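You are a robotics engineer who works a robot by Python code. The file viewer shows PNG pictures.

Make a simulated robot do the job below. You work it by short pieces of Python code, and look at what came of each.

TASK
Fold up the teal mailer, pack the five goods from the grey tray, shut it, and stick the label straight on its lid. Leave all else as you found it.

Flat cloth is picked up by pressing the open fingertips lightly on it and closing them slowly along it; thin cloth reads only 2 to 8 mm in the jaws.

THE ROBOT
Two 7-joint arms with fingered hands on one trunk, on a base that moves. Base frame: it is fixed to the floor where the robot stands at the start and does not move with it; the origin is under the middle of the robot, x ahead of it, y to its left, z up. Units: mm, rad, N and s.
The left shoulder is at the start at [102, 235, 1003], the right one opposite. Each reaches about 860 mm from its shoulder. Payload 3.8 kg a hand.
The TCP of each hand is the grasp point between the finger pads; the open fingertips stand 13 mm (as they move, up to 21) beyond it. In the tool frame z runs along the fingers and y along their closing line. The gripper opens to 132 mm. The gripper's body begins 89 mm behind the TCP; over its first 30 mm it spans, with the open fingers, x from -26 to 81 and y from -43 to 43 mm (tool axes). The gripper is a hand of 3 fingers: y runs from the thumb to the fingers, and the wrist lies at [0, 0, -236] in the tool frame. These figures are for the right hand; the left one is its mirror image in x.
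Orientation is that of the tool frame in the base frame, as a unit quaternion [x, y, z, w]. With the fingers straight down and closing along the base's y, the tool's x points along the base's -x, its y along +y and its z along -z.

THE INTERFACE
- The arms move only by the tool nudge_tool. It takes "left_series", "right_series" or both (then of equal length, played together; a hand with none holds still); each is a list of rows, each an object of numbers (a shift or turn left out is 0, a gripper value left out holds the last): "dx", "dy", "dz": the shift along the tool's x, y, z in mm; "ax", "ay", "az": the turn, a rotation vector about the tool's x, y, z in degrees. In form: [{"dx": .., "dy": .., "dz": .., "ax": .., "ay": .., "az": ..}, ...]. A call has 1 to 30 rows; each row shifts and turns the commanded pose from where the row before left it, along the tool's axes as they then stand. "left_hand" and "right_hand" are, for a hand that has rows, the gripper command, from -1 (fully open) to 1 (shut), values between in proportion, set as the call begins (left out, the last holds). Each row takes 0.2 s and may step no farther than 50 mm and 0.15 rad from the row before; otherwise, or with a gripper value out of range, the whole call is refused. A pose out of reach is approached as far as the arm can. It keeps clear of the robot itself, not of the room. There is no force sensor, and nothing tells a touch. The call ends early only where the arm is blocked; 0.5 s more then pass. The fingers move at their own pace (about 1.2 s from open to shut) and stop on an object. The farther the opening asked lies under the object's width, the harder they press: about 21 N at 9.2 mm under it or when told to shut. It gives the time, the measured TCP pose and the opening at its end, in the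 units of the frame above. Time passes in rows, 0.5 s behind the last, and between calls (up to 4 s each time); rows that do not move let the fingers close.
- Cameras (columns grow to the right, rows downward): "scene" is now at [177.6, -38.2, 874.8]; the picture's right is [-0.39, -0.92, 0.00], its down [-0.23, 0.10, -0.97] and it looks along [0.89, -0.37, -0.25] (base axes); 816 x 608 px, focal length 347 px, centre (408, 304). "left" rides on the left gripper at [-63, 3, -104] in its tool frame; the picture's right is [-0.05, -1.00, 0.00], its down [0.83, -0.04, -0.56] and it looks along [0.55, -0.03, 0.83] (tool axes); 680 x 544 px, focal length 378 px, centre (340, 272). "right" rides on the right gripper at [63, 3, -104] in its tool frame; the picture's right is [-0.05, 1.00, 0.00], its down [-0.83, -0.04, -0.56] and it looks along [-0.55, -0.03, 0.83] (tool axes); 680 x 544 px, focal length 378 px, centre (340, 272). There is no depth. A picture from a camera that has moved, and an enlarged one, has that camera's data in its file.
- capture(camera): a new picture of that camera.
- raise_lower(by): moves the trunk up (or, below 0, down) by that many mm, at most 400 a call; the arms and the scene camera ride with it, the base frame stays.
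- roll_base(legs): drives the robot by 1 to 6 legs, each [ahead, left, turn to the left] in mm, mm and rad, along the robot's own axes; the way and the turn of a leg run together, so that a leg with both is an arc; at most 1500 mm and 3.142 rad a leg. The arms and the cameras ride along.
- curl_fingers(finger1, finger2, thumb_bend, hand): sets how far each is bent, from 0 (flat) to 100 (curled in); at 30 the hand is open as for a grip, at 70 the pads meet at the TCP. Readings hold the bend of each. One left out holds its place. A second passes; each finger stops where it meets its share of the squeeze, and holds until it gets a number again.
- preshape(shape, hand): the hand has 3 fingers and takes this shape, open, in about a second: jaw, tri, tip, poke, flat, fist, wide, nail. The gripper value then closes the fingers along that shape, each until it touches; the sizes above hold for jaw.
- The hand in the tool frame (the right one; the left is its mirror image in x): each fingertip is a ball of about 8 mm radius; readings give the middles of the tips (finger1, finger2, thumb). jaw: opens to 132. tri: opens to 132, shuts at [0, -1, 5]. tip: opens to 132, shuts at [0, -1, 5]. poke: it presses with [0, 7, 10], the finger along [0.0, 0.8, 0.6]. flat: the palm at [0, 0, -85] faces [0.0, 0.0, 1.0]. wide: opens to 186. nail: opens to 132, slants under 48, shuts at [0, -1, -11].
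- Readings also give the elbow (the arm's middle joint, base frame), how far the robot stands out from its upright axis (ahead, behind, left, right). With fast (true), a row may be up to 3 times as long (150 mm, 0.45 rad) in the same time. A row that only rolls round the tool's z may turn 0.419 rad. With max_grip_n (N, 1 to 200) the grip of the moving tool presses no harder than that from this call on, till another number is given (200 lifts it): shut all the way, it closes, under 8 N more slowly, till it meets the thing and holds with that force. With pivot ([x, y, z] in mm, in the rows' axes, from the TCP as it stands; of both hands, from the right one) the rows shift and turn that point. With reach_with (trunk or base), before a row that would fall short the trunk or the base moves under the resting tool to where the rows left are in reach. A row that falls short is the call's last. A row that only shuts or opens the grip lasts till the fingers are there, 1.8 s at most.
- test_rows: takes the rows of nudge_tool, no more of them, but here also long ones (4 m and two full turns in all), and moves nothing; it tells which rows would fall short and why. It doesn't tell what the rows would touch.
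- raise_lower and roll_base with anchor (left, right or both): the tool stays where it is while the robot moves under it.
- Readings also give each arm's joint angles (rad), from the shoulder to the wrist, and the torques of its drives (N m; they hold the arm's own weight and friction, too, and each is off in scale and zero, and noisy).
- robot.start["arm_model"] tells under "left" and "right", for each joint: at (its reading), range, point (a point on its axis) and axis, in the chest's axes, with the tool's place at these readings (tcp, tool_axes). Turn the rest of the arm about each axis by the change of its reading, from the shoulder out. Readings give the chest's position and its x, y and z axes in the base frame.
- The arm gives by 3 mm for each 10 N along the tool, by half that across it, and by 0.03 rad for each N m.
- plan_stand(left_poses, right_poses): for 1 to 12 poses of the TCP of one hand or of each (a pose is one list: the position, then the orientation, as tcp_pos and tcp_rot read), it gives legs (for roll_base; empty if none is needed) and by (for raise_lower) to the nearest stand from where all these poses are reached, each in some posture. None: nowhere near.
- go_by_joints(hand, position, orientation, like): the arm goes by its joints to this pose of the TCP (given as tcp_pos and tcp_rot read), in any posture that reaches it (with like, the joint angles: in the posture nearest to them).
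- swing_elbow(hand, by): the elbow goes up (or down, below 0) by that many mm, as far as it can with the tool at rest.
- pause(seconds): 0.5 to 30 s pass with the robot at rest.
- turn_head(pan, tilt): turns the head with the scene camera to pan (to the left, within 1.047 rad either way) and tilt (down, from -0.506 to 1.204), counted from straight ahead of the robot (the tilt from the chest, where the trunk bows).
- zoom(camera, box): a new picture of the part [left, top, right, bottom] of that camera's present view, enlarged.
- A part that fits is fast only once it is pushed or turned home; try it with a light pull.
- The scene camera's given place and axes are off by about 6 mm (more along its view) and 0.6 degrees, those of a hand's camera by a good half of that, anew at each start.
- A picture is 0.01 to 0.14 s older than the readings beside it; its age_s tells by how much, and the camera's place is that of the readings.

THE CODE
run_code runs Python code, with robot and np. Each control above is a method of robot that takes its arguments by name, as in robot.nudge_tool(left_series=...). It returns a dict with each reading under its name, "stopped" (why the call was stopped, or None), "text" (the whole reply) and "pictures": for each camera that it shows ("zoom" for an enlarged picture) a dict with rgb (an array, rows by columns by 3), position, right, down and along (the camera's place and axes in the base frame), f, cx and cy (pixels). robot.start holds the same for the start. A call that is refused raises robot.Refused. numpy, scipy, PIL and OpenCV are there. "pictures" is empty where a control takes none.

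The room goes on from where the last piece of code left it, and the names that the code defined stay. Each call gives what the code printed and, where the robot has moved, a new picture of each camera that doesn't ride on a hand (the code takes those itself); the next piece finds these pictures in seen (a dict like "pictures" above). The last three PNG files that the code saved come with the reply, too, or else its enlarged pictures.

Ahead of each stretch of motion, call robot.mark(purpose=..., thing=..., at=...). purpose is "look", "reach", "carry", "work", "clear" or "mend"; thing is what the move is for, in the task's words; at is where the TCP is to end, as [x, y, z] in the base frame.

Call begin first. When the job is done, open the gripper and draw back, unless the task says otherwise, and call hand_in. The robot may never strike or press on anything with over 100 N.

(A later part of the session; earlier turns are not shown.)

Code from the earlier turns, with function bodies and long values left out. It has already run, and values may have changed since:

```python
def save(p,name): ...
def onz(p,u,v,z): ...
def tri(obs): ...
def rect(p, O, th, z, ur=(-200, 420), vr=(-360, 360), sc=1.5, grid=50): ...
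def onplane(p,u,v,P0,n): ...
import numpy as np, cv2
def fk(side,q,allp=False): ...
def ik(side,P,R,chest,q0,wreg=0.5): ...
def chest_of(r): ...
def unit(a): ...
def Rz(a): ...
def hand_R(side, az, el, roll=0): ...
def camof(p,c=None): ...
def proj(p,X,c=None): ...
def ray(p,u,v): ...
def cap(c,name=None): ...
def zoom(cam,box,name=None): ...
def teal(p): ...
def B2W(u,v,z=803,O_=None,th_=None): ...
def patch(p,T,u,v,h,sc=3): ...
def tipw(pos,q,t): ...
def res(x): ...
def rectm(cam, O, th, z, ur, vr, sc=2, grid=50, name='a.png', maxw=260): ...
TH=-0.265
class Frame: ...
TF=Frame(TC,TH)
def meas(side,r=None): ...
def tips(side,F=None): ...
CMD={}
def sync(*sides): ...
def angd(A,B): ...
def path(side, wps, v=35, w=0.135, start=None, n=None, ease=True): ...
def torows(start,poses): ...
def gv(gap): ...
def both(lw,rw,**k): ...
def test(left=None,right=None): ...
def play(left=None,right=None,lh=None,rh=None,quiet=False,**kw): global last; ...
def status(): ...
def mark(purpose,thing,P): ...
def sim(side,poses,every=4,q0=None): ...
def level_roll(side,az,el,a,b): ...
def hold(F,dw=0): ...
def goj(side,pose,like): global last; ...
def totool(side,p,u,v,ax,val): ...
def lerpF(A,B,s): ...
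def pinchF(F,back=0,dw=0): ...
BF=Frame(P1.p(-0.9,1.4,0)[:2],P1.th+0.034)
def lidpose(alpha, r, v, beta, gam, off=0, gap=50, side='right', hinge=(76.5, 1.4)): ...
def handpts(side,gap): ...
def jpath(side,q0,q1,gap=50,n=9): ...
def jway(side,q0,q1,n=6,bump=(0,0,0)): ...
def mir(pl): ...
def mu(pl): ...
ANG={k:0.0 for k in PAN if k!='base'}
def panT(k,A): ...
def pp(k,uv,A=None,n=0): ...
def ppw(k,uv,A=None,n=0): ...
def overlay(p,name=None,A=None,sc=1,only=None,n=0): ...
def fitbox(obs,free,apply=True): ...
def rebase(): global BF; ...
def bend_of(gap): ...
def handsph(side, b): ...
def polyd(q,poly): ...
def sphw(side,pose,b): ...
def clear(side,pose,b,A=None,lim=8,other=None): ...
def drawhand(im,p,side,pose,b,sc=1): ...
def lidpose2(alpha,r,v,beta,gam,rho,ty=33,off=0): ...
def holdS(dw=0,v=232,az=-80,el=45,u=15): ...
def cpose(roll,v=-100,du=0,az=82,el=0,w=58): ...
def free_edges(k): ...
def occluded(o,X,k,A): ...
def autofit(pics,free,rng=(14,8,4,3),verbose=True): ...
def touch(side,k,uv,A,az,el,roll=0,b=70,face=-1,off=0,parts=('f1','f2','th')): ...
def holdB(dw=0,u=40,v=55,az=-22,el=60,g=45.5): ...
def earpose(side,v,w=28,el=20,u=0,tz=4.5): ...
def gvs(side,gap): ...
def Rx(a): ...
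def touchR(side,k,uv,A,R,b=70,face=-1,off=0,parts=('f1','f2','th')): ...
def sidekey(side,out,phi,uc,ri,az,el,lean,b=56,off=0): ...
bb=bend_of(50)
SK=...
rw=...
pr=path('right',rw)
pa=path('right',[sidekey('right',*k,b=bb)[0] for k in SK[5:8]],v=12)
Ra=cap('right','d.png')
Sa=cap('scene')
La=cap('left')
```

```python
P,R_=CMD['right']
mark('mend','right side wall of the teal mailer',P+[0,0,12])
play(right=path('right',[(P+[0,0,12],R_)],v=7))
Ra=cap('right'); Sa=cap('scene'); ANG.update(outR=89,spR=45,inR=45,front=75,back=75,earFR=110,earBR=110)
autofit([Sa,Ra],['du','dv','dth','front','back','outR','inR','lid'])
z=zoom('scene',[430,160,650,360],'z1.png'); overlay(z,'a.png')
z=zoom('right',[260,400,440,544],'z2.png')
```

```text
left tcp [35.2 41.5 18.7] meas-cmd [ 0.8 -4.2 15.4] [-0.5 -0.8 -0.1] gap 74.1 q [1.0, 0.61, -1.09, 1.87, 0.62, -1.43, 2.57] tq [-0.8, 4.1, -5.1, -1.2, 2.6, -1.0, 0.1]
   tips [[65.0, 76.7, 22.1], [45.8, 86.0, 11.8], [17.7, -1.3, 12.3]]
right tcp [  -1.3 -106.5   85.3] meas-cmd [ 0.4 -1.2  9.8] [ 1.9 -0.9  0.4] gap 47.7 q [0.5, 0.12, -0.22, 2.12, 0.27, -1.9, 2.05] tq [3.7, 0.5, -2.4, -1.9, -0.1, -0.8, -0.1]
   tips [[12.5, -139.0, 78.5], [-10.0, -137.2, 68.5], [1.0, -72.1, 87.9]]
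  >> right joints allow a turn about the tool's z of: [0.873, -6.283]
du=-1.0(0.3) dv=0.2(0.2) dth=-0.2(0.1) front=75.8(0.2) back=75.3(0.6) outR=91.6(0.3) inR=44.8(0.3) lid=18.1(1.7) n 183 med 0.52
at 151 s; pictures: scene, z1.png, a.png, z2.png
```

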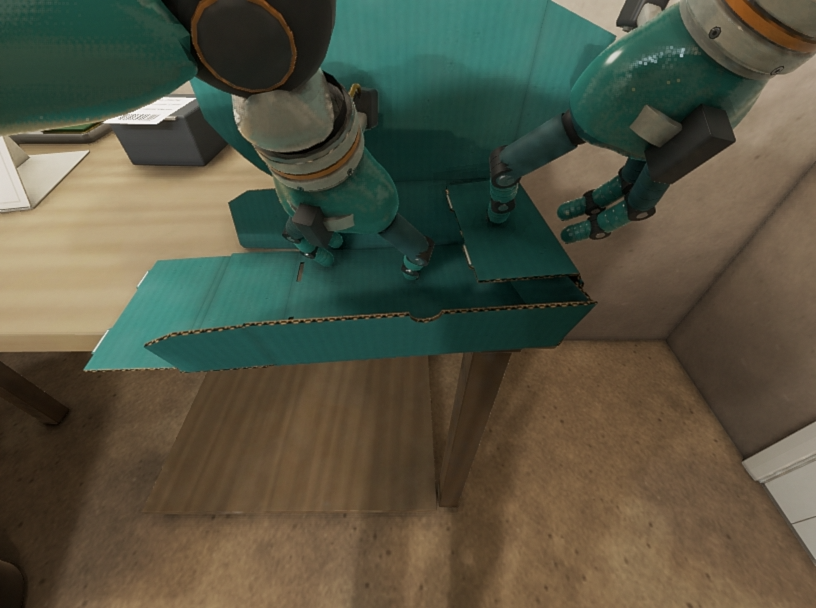

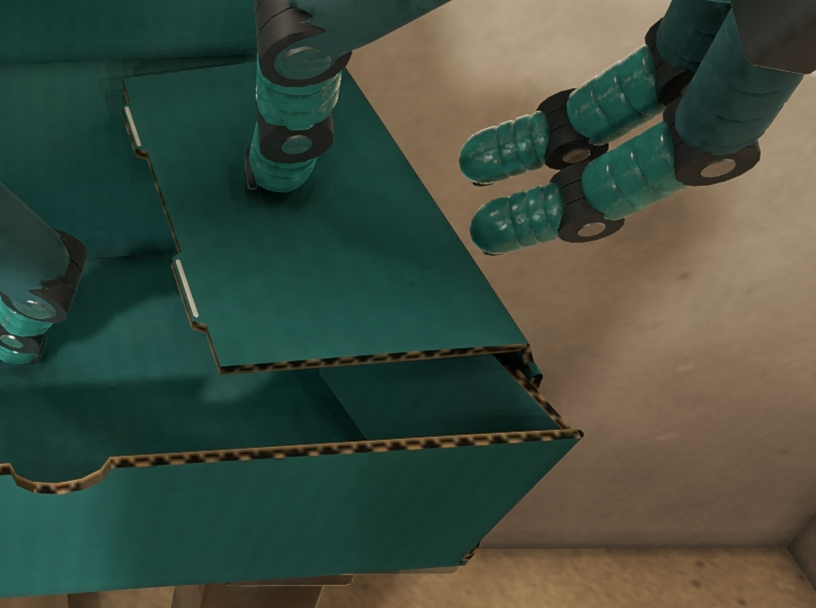

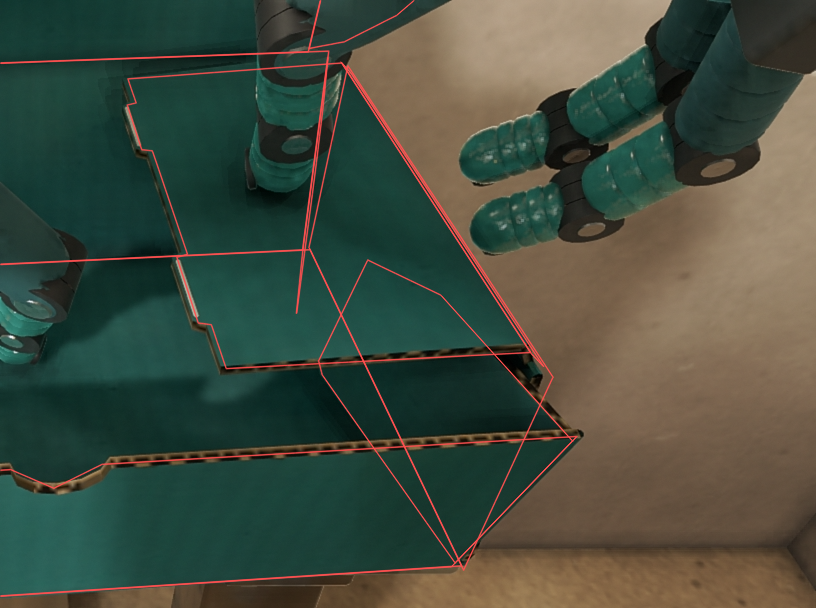

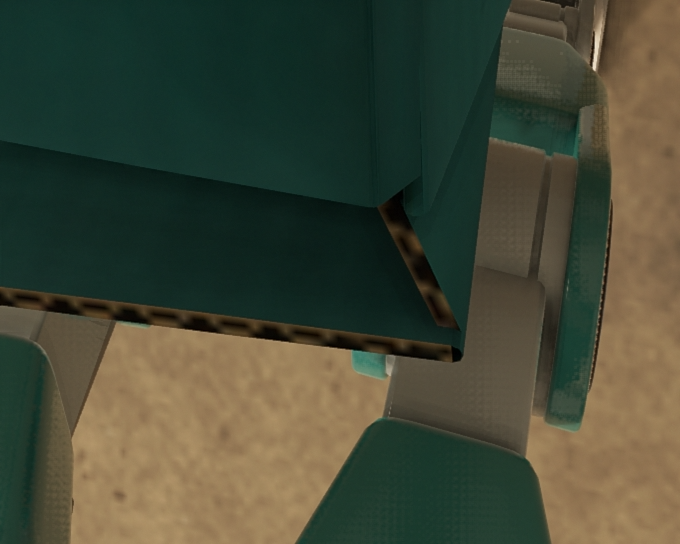

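```python
rebase(); print('card',BF.inv([665,175,801]),'disp',BF.inv([742,-26,801]),TF.inv(BF.O),BF.th-TH)
lw=[(*holdB(30,u=25,v=55,az=-14,el=63),20),BF.pose('left',(0,130,105),-40,50,3),BF.pose('left',(-5,215,85),-72,32,0),earpose('left',226,42)]
pl=path('left',lw,v=40)
for i,ps in enumerate(pl): print(i,BF.inv(ps[0]).round(0),clear('left',ps,48,lim=12))
sim('left',pl+[earpose('left',160,31),earpose('left',88,31)],4); test(left=pl+[earpose('left',160,31),earpose('left',88,31)])
print(clear('left',earpose('left',88,31),52,dict(earFL=137,earBL=137),other=(meas('right'),55)))
```

```text
card [200.  475.2   0. ] disp [312.5 291.7   0. ] [ 49.6 136.9   0. ] 0.08081726733121952
0 [34. 46. 13.] thT-base+ -4, f1T-back+ 7, thT-table -1
1 [31. 49. 33.] 
2 [27. 55. 52.] 
3 [19. 73. 74.] 
4 [  8. 101.  94.] 
5 [  1. 127. 105.] 
6 [ -3. 149. 104.] 
7 [ -5. 171. 101.] 
8 [ -6. 191.  96.] 
9 [ -6. 208.  90.] 
10 [ -5. 217.  82.] 
11 [ -3. 225.  70.] 
12 [ -1. 229.  53.] 
13 [  0. 230.  44.] 
0 [0.99, 0.61, -1.09, 1.86, 0.63, -1.44, 2.58] err 0.0 elbow [-140.  365.  221.] wrist [-66.  75. 225.]
4 [0.92, 0.96, -0.97, 2.24, 0.71, -1.28, 2.43] err 0.0 elbow [-174.  465.  266.] wrist [-108.  174.  287.]
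8 [0.67, 1.45, -0.95, 2.14, 1.52, -0.36, 1.28] err 0.0 elbow [-278.  565.  349.] wrist [-94. 353. 244.]
12 [0.39, 1.04, -0.47, 1.49, 2.31, -1.12, -0.04] err 0.0 elbow [-292.  524.  217.] wrist [-13. 448. 142.]
15 [0.53, 0.81, -0.64, 1.52, 2.14, -0.94, 0.07] err 0.0 elbow [-251.  465.  176.] wrist [  0. 314. 113.]
left_series every row is in reach
left fingertips at the last pose, as now bent (base frame): [[441.0, -181.0, 844.0], [442.0, -173.0, 821.0], [352.0, -160.0, 833.0]]
thT-earFL- 3, f1T-earBL- 2
at 151 s; pictures: scene
```

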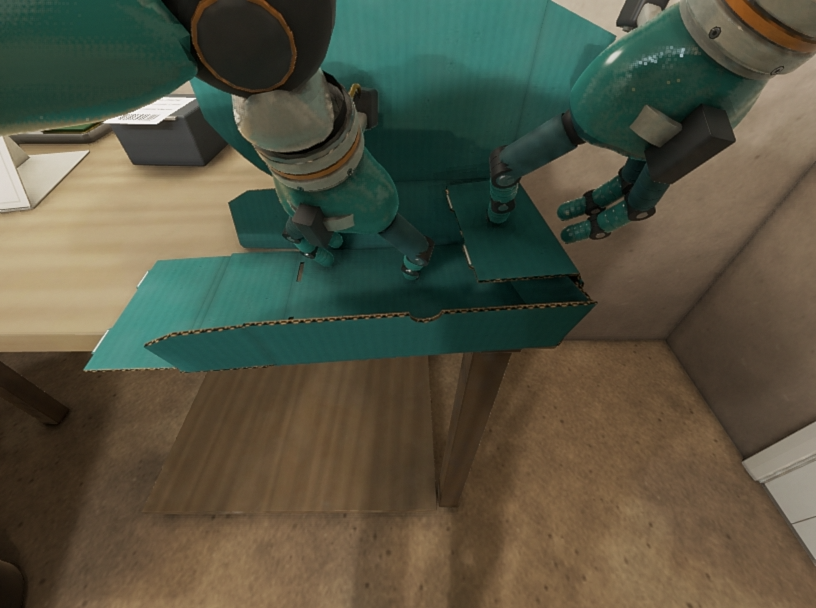

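```python
lw[-1]=BF.pose('left',(14,228,42),-94,21,0,tip=(0,0,4.5))
pl=path('left',lw,v=40)
mark('reach','left ears of the teal mailer',earpose('left',164,31)[0])
play(pl,quiet=True)
last=robot.preshape(shape='wide',hand='left')
La=cap('left'); Sa=cap('scene'); autofit([Sa,La],['du','dv','dth','front','earFL','back','earBL','lid']); overlay(La,'b.png'); status()
print(pp('earBL',(76.5+43,189.5)),pp('earBL',(76.5+20,189.5)),pp('earFL',(-76.5-31,189.5)))
```

```text
du=1.0(0.3) dv=-0.4(0.1) dth=-0.2(0.1) front=75.5(0.2) earFL=-2.6(0.3) back=76.0(0.4) earBL=-11.2(0.4) lid=18.5(0.7) n 233 med 0.88
left tcp [ 13.5 231.3  43.3] meas-cmd [-0.8 -0.9 -0.3] [-0.1 -0.   0.1] gap 162.0 q [0.58, 1.03, -0.69, 1.28, 2.45, -1.25, -0.22] tq [10.0, 11.5, 4.7, 2.1, 0.7, -0.2, 0.1]
   tips [[114.1, 229.6, 58.3], [114.5, 237.9, 36.3], [-85.4, 249.9, 48.8]]
right tcp [   0.9 -103.1   83.8] meas-cmd [1.2 2.4 8.3] [ 1.5 -0.6  0.5] gap 49.8 q [0.5, 0.12, -0.23, 2.11, 0.26, -1.9, 2.06] tq [3.7, 1.1, -1.0, -1.1, -0.4, -1.0, -0.2]
   tips [[14.8, -135.6, 77.2], [-7.7, -134.0, 67.2], [2.1, -68.9, 86.9]]
[102.1 187.4  39.7] [ 96.5 187.4  17.4] [-85.8 189.3  30.6]
at 155 s; pictures: scene, b.png
```

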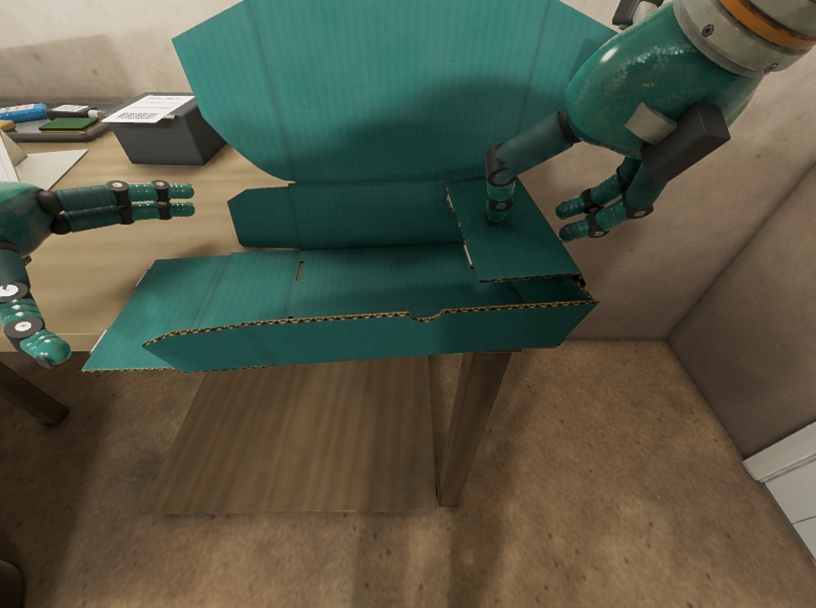

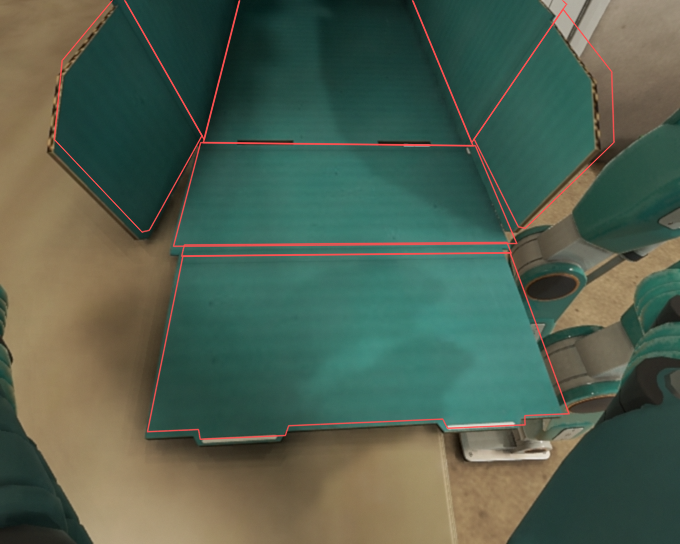

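```python
rebase()
tw=(0,0,-13)
lw=[BF.pose('left',(18,215,37),-99,20,0,tip=tw),(*BF.pose('left',(18,194,36),-99,20,0,tip=tw),12),(*BF.pose('left',(2,193,36),-97,20,0,tip=tw),9),(*earpose('left',163,31,u=1),9)]
play(path('left',lw,v=20),quiet=True)
La=cap('left','b.png')
mark('work','left ears of the teal mailer',earpose('left',86,31)[0])
play([earpose('left',163,31)]*20,lh=gvs('left',60)); print(last['left_fingertips'],last['left_bend'])
La=cap('left','c.png')
```

```text
left tcp [ -3.1 166.8  33.8] meas-cmd [-3.1 -0.4  1.3] [-0.2 -0.1  0.1] gap 162.7 q [0.51, 0.98, -0.68, 1.47, 2.37, -1.02, -0.12] tq [9.3, 9.3, 4.7, 2.7, 0.7, -0.0, 0.0]
   tips [[90.1, 168.8, 48.0], [77.6, 169.8, 23.1], [-88.6, 170.0, 34.5]]
right tcp [   0.3 -102.6   83.5] meas-cmd [1.4 2.6 8. ] [ 1.5 -0.6  0.4] gap 49.9 q [0.5, 0.12, -0.23, 2.11, 0.26, -1.9, 2.06] tq [3.9, 1.2, -0.7, -0.4, -0.4, -0.9, -0.1]
   tips [[14.3, -135.0, 77.0], [-8.2, -133.4, 67.0], [1.5, -68.4, 86.5]]
  >> left joints allow a turn about the tool's z of: [3.142, -3.316]
[[-12.6, 93.2, -6.6], [11.1, 80.6, 0.9], [0.4, -85.5, -3.3]] [10.0, 24.0, 11.0]
at 163 s; pictures: scene, b.png, c.png
```

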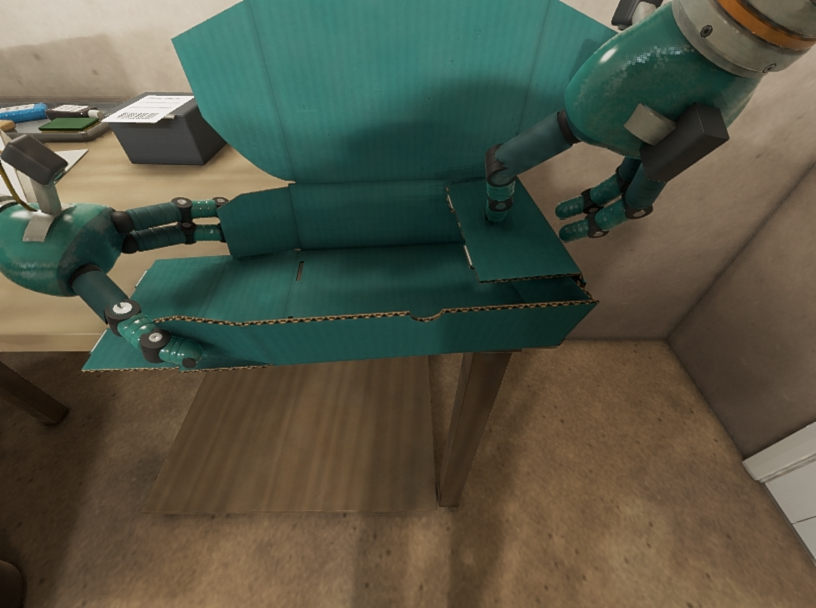

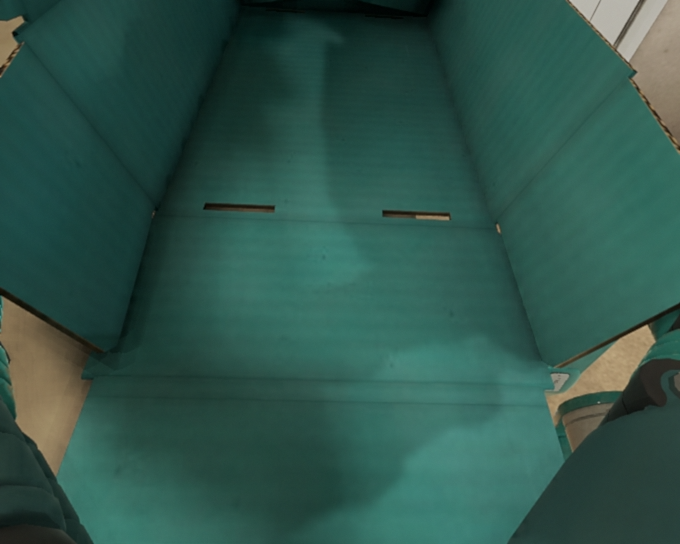

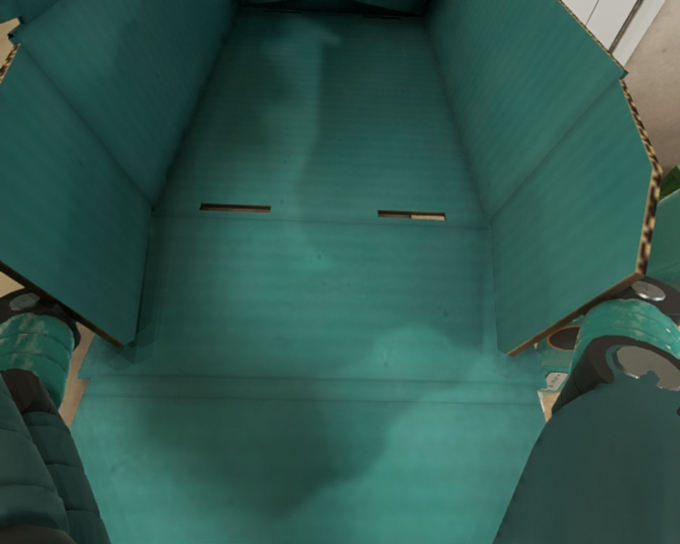

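```python
last=robot.pause(seconds=1.0); print(last['left_fingertips'],last['left_bend'],last['left_finger_gap'],last['left_shape']); print(last['text'])
```

```text
[[-12.6, 93.2, -6.6], [11.1, 80.6, 0.9], [0.4, -85.5, -3.3]] [10.0, 24.0, 11.0] 162.7 wide
t: 163.5
left_tcp_pos: [410.3, -91.7, 834.8]
left_tcp_rot: [0.631, 0.522, -0.442, 0.366]
left_finger_gap: 162.7
left_shape: wide
left_bend: [10.0, 24.0, 11.0]
left_fingertips: [[-12.6, 93.2, -6.6], [11.1, 80.6, 0.9], [0.4, -85.5, -3.3]]
left_joint angles: [0.513, 0.979, -0.684, 1.466, 2.374, -1.016, -0.119]
left_joint torques: [9.66, 9.0, 4.62, 2.98, 0.74, -0.06, 0.14]
left_elbow: [221.7, 287.5, 1013.2]
right_tcp_pos: [363.4, -357.0, 884.6]
right_tcp_rot: [0.963, -0.106, 0.237, -0.077]
right_finger_gap: 49.7
right_shape: wide
right_bend: [55.0, 55.0, 55.0]
right_fingertips: [[12.1, 33.3, 6.0], [-12.6, 33.4, 5.0], [-0.2, -34.1, 4.2]]
right_joint angles: [0.503, 0.12, -0.229, 2.112, 0.262, -1.902, 2.056]
right_joint torques: [3.91, 1.26, -0.85, -0.59, -0.32, -0.94, -0.22]
right_elbow: [41.4, -438.4, 891.6]
trunk travel left (down, up): [-480.0, 1.0]
robot x, y, heading: [-45.9, -144.3, -0.262]
stands out: [530.0, 280.0, 561.0, 322.0]
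chest position: [-60.1, -143.0, 1182.1]
chest axes: [[0.9574, -0.2582, -0.129], [0.2604, 0.9655, 0.0], [0.1246, -0.0336, 0.9916]]
head pan, tilt: [0.002, 0.799]
at 164 s; pictures: scene
```

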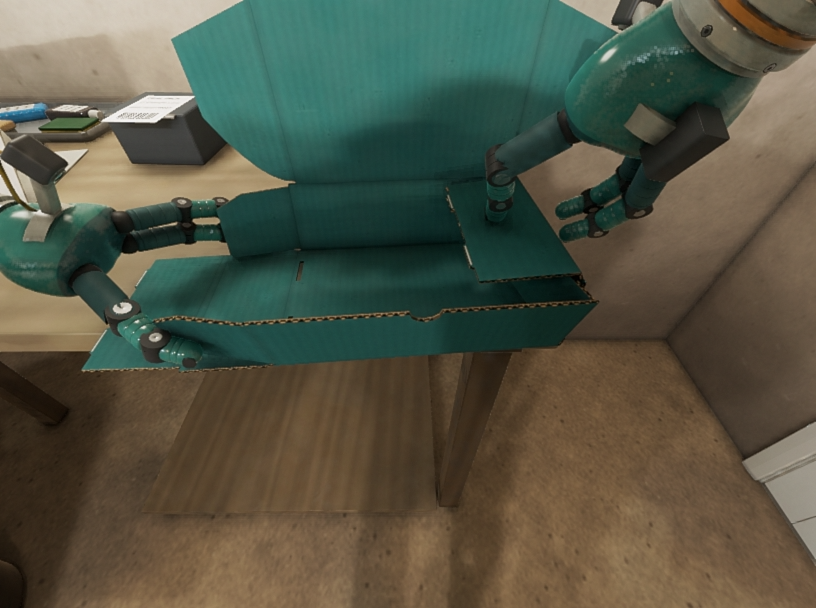

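```python
last=robot.curl_fingers(finger1=52,finger2=52,thumb_bend=52,hand='left'); print(last['left_fingertips'],last['left_bend'],last['left_finger_gap'],last['left_shape'],last['t']); status()
La=cap('left','c.png')
```

```text
[[-12.7, 60.0, 7.4], [11.4, 68.6, 5.1], [0.4, -80.1, 0.7]] [38.0, 33.0, 31.0] 125.4 fingers 164.7
left tcp [ -2.9 166.4  33.6] meas-cmd [-2.9 -0.8  1.1] [0. 0. 0.] gap 125.4 q [0.51, 0.98, -0.68, 1.47, 2.37, -1.01, -0.12] tq [8.8, 9.6, 4.2, 3.2, 0.7, -0.2, 0.1]
   tips [[57.1, 155.1, 43.0], [65.7, 165.5, 21.1], [-83.0, 165.9, 33.0]]
right tcp [   0.3 -102.7   83.5] meas-cmd [1.3 2.5 8. ] [ 1.5 -0.6  0.4] gap 49.6 q [0.5, 0.12, -0.23, 2.11, 0.26, -1.9, 2.06] tq [3.8, 1.0, -1.1, -0.7, -0.4, -1.0, -0.2]
   tips [[14.3, -135.1, 77.0], [-8.3, -133.6, 67.0], [1.4, -68.5, 86.5]]
at 165 s; pictures: scene, c.png
```

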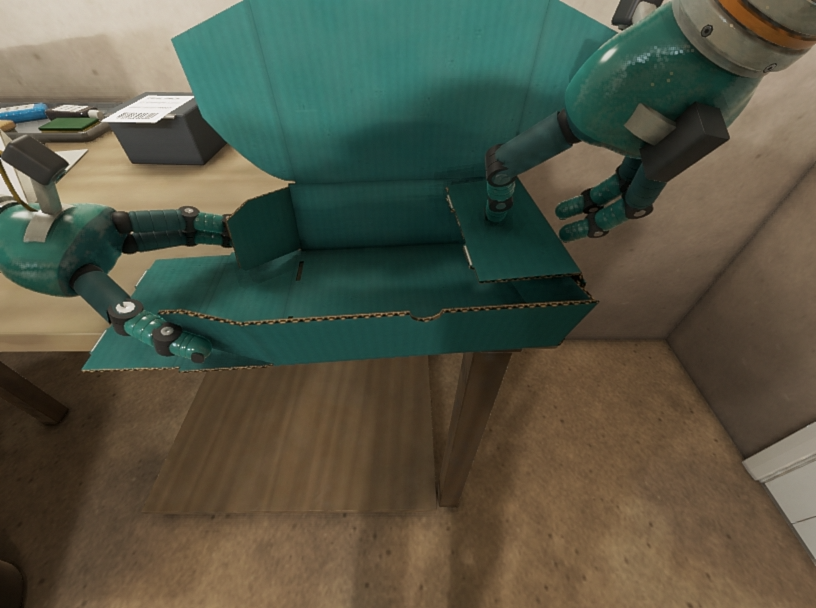

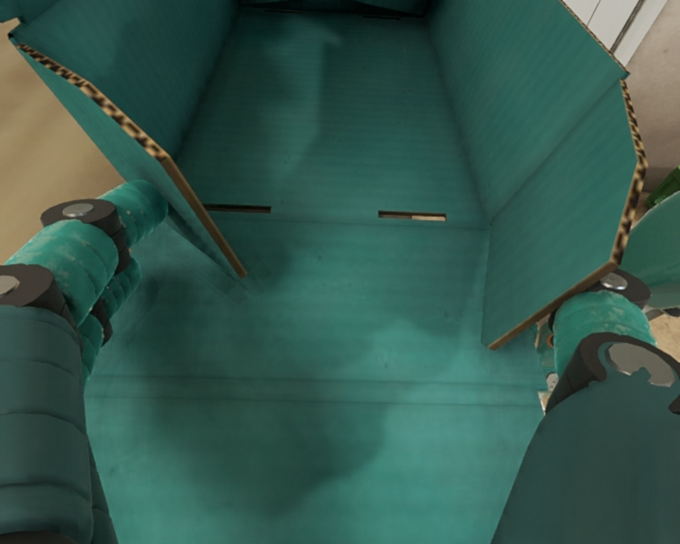

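```python
last=robot.curl_fingers(finger1=52,finger2=52,thumb_bend=52,hand='left'); print(last['left_fingertips'],last['left_bend'],last['left_finger_gap'],last['left_shape'],last['t'])
La=cap('left','c.png')
```

```text
[[-11.6, 53.8, 7.9], [12.8, 40.6, 6.1], [-0.3, -76.3, 3.1]] [42.0, 50.0, 34.0] 115.9 fingers 166.1
at 166 s; pictures: scene, c.png
```

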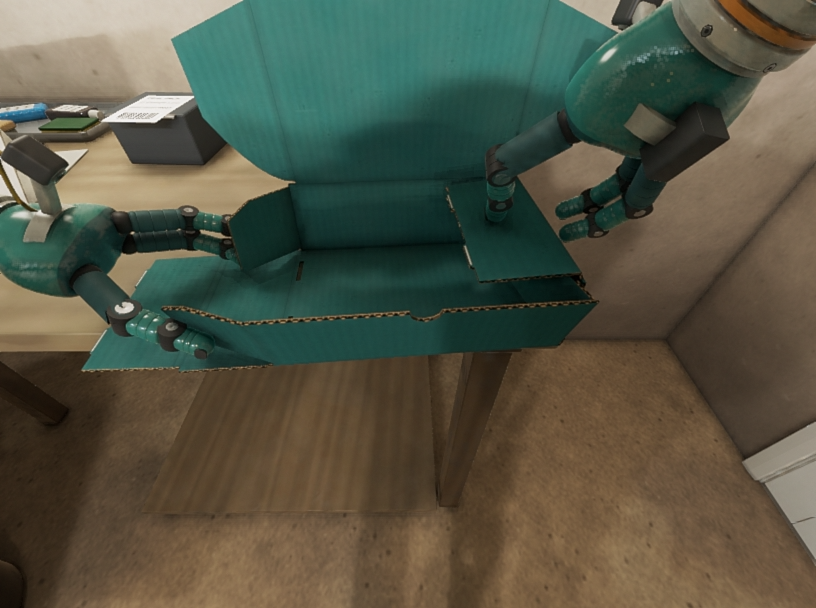

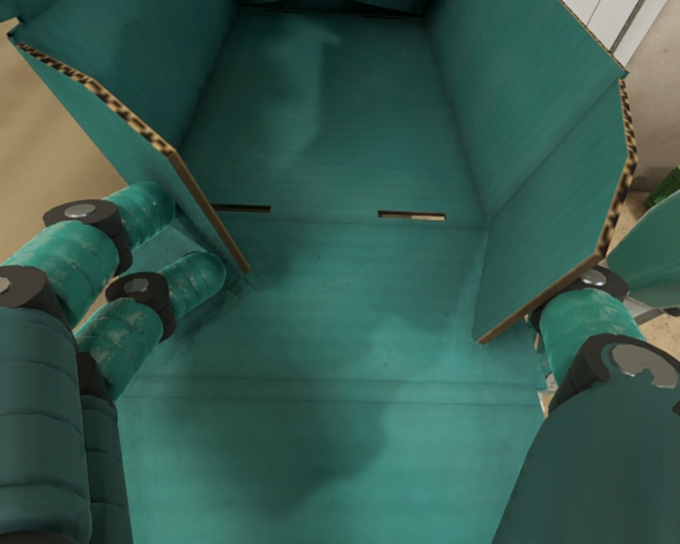

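```python
last=robot.pause(seconds=3.0); print(last['left_fingertips'],last['left_bend'],last['left_finger_gap'],last['left_shape'],last['t'])
La=cap('left','c.png')
```

```text
[[-11.6, 53.8, 7.9], [11.9, 42.0, 5.6], [-0.3, -76.3, 3.1]] [42.0, 50.0, 34.0] 115.5 fingers 169.1
at 169 s; pictures: scene, c.png
```

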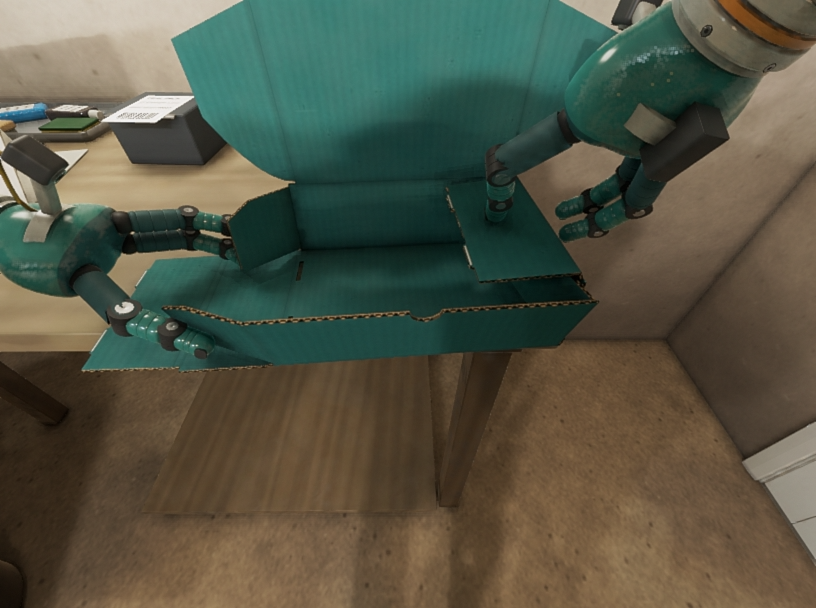

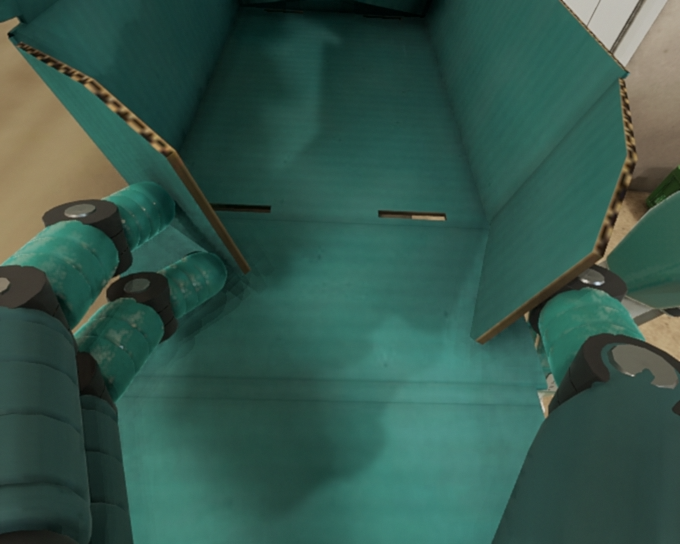

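```python
last['left_shape']='wide'
play(path('left',[earpose('left',165,31,u=14)],v=3)+[earpose('left',165,31,u=14)]*3,lh=1-2*60/186,max_grip_n=200); print(last['left_fingertips'],last['left_bend'],last['left_shape'])
La=cap('left','c.png')
```

```text
left tcp [ 14.1 170.6  33.1] meas-cmd [0.1 1.3 0.6] [ 0.1 -0.   0.1] gap 49.4 q [0.56, 0.96, -0.71, 1.39, 2.39, -1.04, -0.14] tq [10.0, 9.9, 5.4, 3.0, 0.8, -0.2, 0.1]
   tips [[51.3, 162.0, 43.2], [29.9, 170.5, 20.5], [-24.5, 167.0, 31.6]]
right tcp [   1.1 -103.8   83.6] meas-cmd [2.1 1.4 8.1] [ 1.5 -0.5  0.2] gap 50.2 q [0.5, 0.12, -0.23, 2.11, 0.26, -1.9, 2.06] tq [3.8, 1.1, -1.1, -0.8, -0.4, -1.0, -0.2]
   tips [[15.0, -136.2, 77.0], [-7.6, -134.6, 67.1], [2.3, -69.6, 86.6]]
  >> left joints allow a turn about the tool's z of: [2.967, -3.316]
[[-12.4, 37.2, 4.6], [11.8, 15.7, 4.4], [0.2, -38.6, 3.8]] [53.0, 65.0, 51.0] wide
at 171 s; pictures: scene, c.png
```

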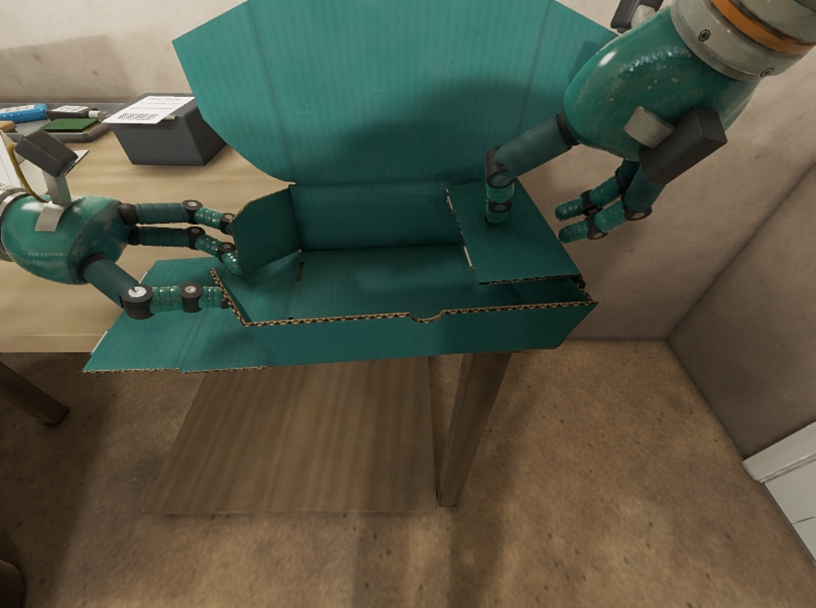

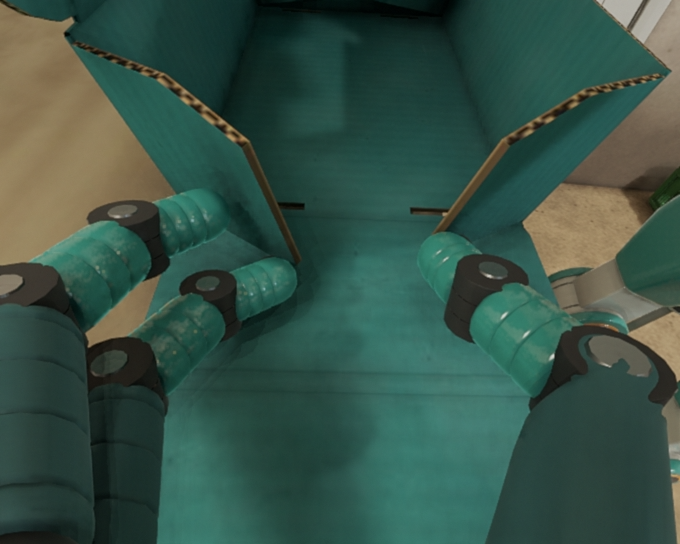

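```python
play(path('left',[(*earpose('left',165,32,u=2),6),(*earpose('left',150,33,u=-1),8),(*earpose('left',120,33,u=0),9),(*earpose('left',87,33,u=0),9)])); print(last['left_fingertips'],last['left_bend'])
La=cap('left'); Sa=cap('scene'); ANG.update(earFL=135,earBL=135); autofit([Sa,La],['du','dv','dth','front','earFL','back','earBL','lid']); overlay(La,'b.png');
```

```text
left tcp [-1.2 90.3 35.2] meas-cmd [-1.2 -0.9  0.7] [-0.  -0.1  0.2] gap 59.9 q [0.6, 0.89, -0.8, 1.54, 2.3, -0.84, -0.0] tq [9.6, 7.5, 4.9, 2.9, 0.5, 0.0, 0.0]
   tips [[36.0, 81.9, 45.3], [36.1, 90.0, 22.0], [-41.1, 86.6, 33.7]]
right tcp [   1.  -103.8   83.9] meas-cmd [2.  1.4 8.4] [ 1.5 -0.6  0.4] gap 49.6 q [0.5, 0.12, -0.23, 2.11, 0.26, -1.9, 2.06] tq [3.6, 1.2, -1.1, -0.9, -0.4, -0.9, -0.2]
   tips [[15.0, -136.2, 77.4], [-7.6, -134.6, 67.4], [2.2, -69.6, 86.9]]
  >> left joints allow a turn about the tool's z of: [3.142, -3.316]
[[-12.4, 37.2, 4.6], [12.3, 37.3, 4.9], [0.1, -39.9, 3.9]] [53.0, 53.0, 51.0]
du=-0.6(0.4) dv=1.2(0.2) dth=0.0(0.1) front=76.0(0.3) earFL=139.5(0.6) back=76.1(0.4) earBL=135.1(0.4) lid=16.9(0.8) n 159 med 0.50
at 174 s; pictures: scene, b.png
```

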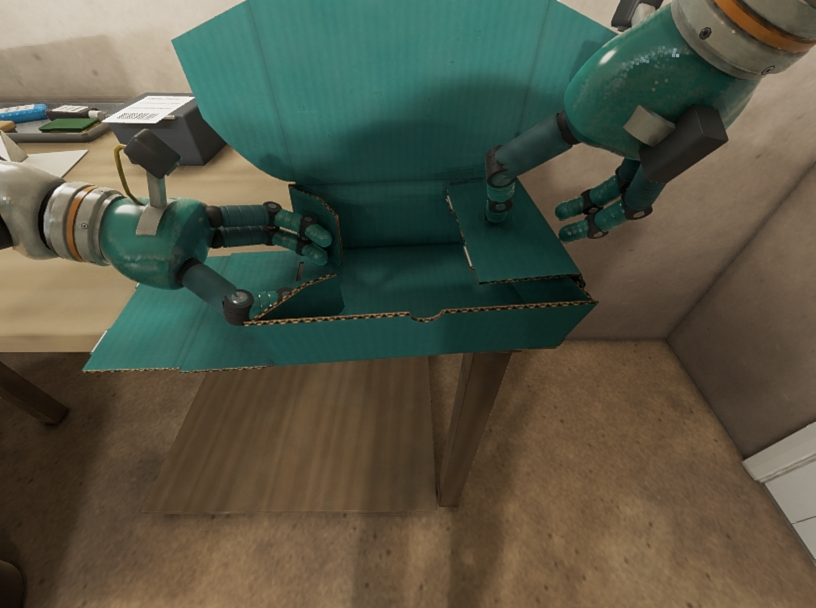

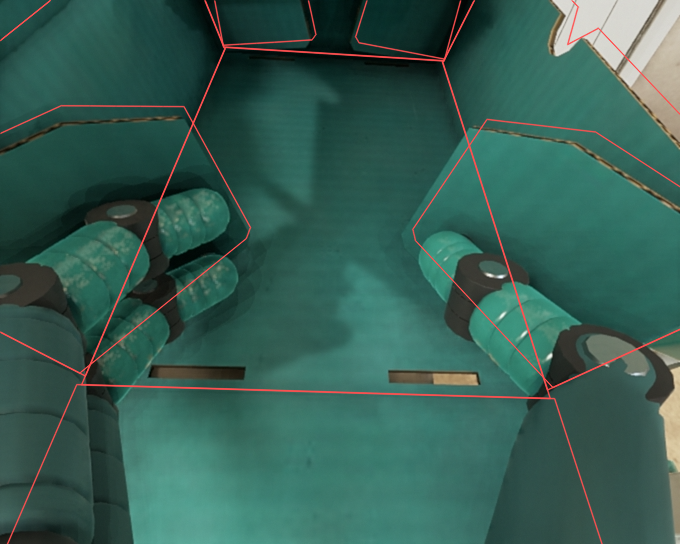

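```python
play([CMD['left']]*10+path('left',[earpose('left',165,32)],v=20),quiet=True)
La=cap('left','c.png')
mark('reach','front and back walls of the teal mailer',earpose('left',88,26,u=2)[0])
play([CMD['left']]*5,lh=-1,quiet=True); print(last['left_fingertips'])
La=cap('left'); Sa=cap('scene'); ANG.update(earFL=75,earBL=75); autofit([Sa],['du','dv','dth','front','earFL','back','earBL','lid']); overlay(La,'b.png');
print(pp('back',(76.5+40,110)),pp('front',(-76.5-28,110)))
```

```text
[[-12.8, 102.5, -12.1], [12.5, 102.2, -13.5], [-0.4, -101.9, -15.7]]
du=-0.3(0.4) dv=0.1(0.2) dth=0.2(0.1) front=76.1(0.3) earFL=76.7(0.5) back=76.4(0.4) earBL=73.8(0.4) lid=17.1(0.8) n 162 med 0.47
[ 85.1 110.5  40.3] [-84.  109.8  28.6]
at 180 s; pictures: scene, c.png, b.png
```

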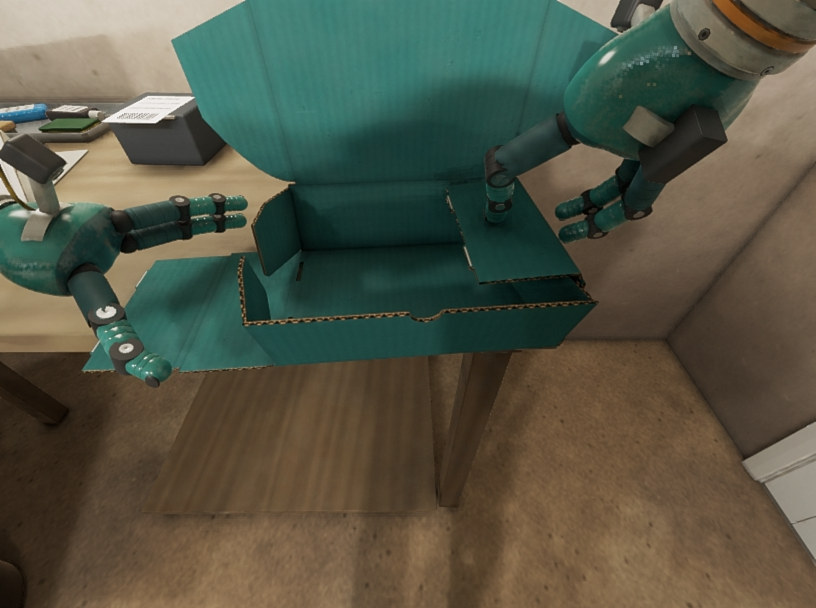

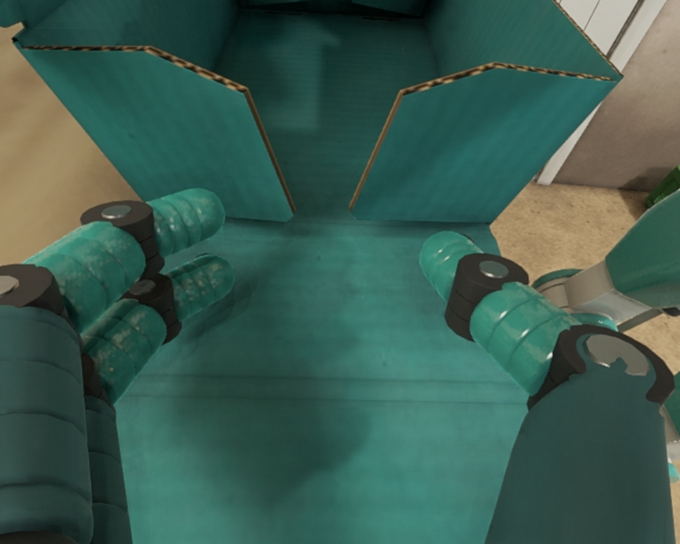

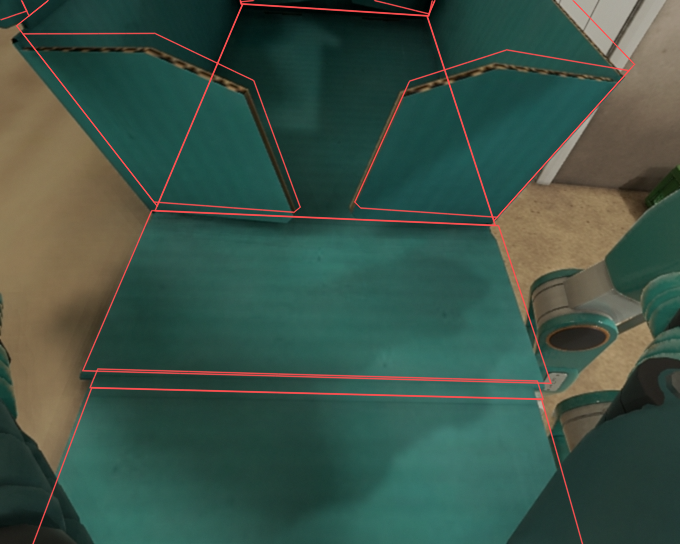

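```python
play(path('left',[(*earpose('left',120,27,u=1.5),22),(*earpose('left',90,26,u=1.5),12)]))
P,R_=CMD['right']
mark('work','front and back walls of the teal mailer',CMD['left'][0])
play([CMD['left']]*9,path('right',[(P+BF.R@np.array([0,-2,18]),R_)],v=6),lh=gvs('left',152),max_grip_n=200); print(last['left_fingertips'],last['left_bend'])
Sa=cap('scene'); Ra=cap('right'); ANG.update(front=86,back=86,inR=38,spR=38,earFR=95); autofit([Sa,Ra],['du','dv','dth','front','back','lid','outR','inR','earFR']); overlay(Sa,'a.png',sc=1.25); overlay(Ra,'b.png')
```

```text
left tcp [ 3.5 97.5 28.7] meas-cmd [2.  3.3 1.2] [-0.1  0.   0.7] gap 186.0 q [0.59, 0.88, -0.78, 1.51, 2.3, -0.86, -0.02] tq [10.4, 5.6, 4.3, 5.0, 0.8, -0.4, 0.0]
   tips [[105.1, 107.0, 44.5], [105.4, 115.7, 21.5], [-98.6, 110.9, 34.4]]
right tcp [   1.1 -103.5   83.8] meas-cmd [2.1 1.7 8.3] [ 1.5 -0.8  0.3] gap 49.5 q [0.5, 0.12, -0.23, 2.11, 0.26, -1.9, 2.06] tq [3.8, 1.1, -1.0, -0.8, -0.2, -1.0, -0.2]
   tips [[15.1, -135.9, 77.3], [-7.4, -134.3, 67.2], [2.3, -69.2, 86.8]]
  >> left joints allow a turn about the tool's z of: [3.142, -3.316]
left tcp [ 4.2 94.4 28.7] meas-cmd [2.7 0.2 1.2] [ 0.  -0.1  0.2] gap 162.9 q [0.6, 0.88, -0.78, 1.51, 2.29, -0.87, -0.02] tq [9.2, 7.6, 3.1, 3.6, 0.2, -0.4, 0.1]
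   tips [[86.8, 91.8, 40.6], [84.8, 98.8, 16.8], [-86.0, 99.9, 30.4]]
right tcp [  -0.4 -107.9   92.5] meas-cmd [ 0.7 -0.8 -1. ] [0.1 0.1 0.1] gap 50.5 q [0.53, 0.12, -0.22, 2.12, 0.26, -1.96, 2.06] tq [10.1, -0.8, 0.7, 4.0, 0.0, 0.4, 0.0]
   tips [[13.4, -140.5, 86.5], [-8.5, -139.9, 76.7], [1.0, -73.6, 94.7]]
  >> left joints allow a turn about the tool's z of: [3.142, -3.316]
  >> right joints allow a turn about the tool's z of: [0.873, -6.283]
[[-12.0, 82.6, -1.3], [12.7, 80.5, 0.3], [0.2, -90.2, -6.1]] [22.0, 24.0, 3.0]
du=-0.6(0.2) dv=-9.5(0.2) dth=0.5(0.1) front=91.9(0.2) back=88.3(0.2) lid=18.8(0.4) outR=88.0(0.2) inR=48.7(0.2) earFR=92.4(0.9) n 195 med 0.51
at 185 s; pictures: scene, a.png, b.png
```

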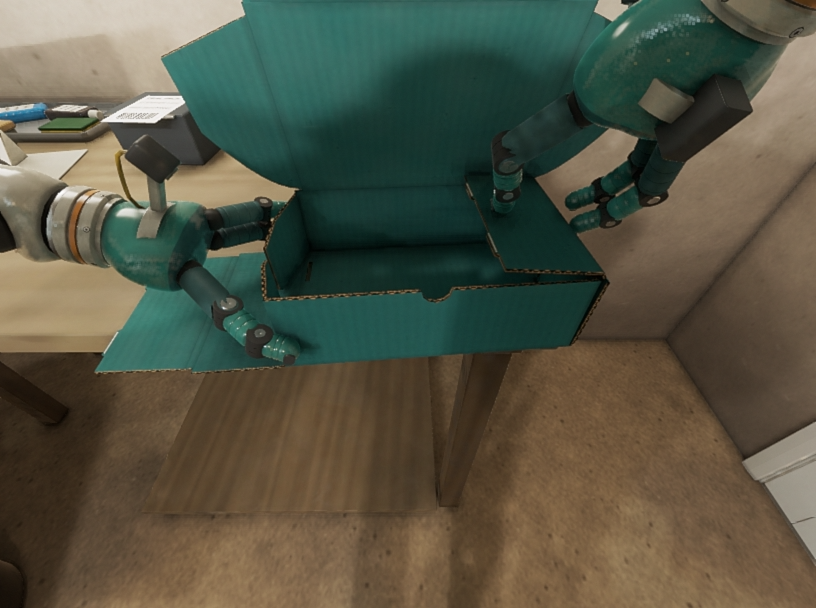

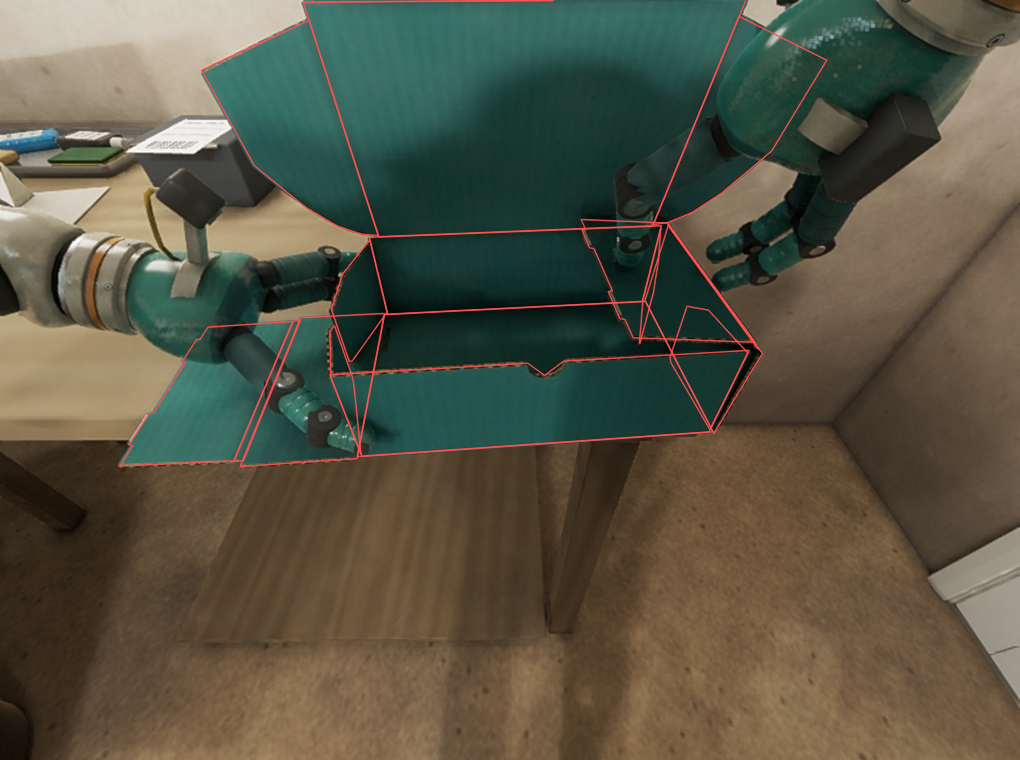

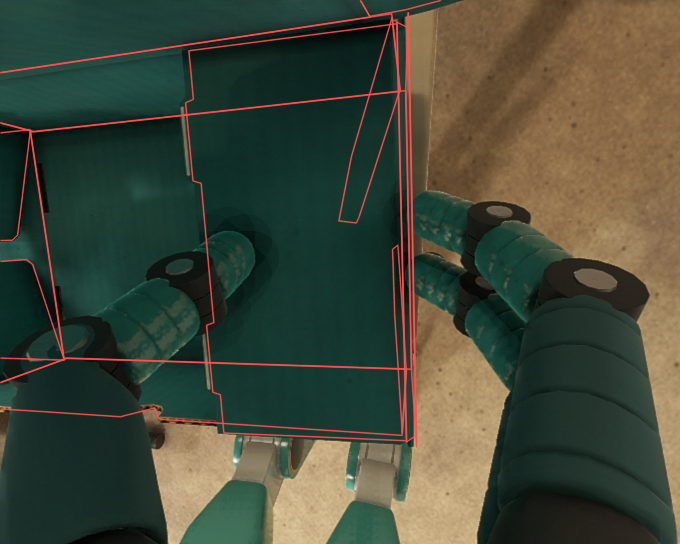

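```python
rebase(); ANG.update(earFL=76,earBL=74,earBR=90,earFR=90)
print(tips('right',BF),tips('left',BF))
ks=[(89,92,-3,45,4,60,17),(89,105,-2,45,2,62,13),(89,120,0,46,0,64,8)]
for k in ks:
    ps,A=sidekey('right',*k,b=bb); print(k[:2],BF.inv(ps[0]),clear('right',ps,bb,A))
pa=path('right',[sidekey('right',*k,b=bb)[0] for k in ks],v=7)
mark('work','right side wall of the teal mailer',pa[-1][0])
play(right=pa)
Sa=cap('scene'); Ra=cap('right','c.png'); ANG.update(inR=60,spR=60); autofit([Sa,Ra],['du','dv','dth','front','back','lid','outR','inR']); overlay(Ra,'b.png');
```

```text
[[  13.  -131.2   86.5]
 [  -8.9 -130.4   76.7]
 [   1.   -64.2   94.7]] [[ 88.3 100.5  40.6]
 [ 86.3 107.5  16.8]
 [-84.4 110.   30.4]]
(89, 92) [  -2.9 -105.    81.5] f2T-outR- 4, f1T-spR- 6, thT-inR- 0
(89, 105) [  -2.9 -104.    73. ] f2T-earFR- 8, f2T-outR- 4, thT-inR- -0
(89, 120) [  -2.  -104.9   63. ] f2T-outR- 6, thT-inR- -0
left tcp [  5.9 103.3  28.8] meas-cmd [ 2.9 -0.3  1.3] [-0.1 -0.2  0.4] gap 161.4 q [0.59, 0.88, -0.78, 1.51, 2.29, -0.86, -0.02] tq [8.9, 7.1, 2.6, 2.1, 0.1, -0.7, 0.2]
   tips [[84.9, 98.9, 40.6], [84.8, 105.8, 17.6], [-85.0, 110.4, 30.9]]
right tcp [  -2.5 -106.    62.8] meas-cmd [-0.5 -1.1 -0.2] [ 0.3 -0.3 -0. ] gap 49.9 q [0.46, 0.13, -0.25, 2.09, 0.21, -1.87, 2.03] tq [8.8, 0.2, 1.1, 3.6, -0.2, 0.2, 0.0]
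   tips [[11.0, -138.9, 58.0], [-11.5, -136.9, 48.3], [-0.8, -71.7, 63.9]]
  >> right joints allow a turn about the tool's z of: [0.873, -6.283]
du=-0.1(0.4) dv=-1.3(0.2) dth=0.2(0.1) front=90.5(0.4) back=88.2(0.9) lid=20.0(1.1) outR=84.6(0.4) inR=58.4(0.3) n 152 med 0.52
at 186 s; pictures: scene, c.png, b.png
```

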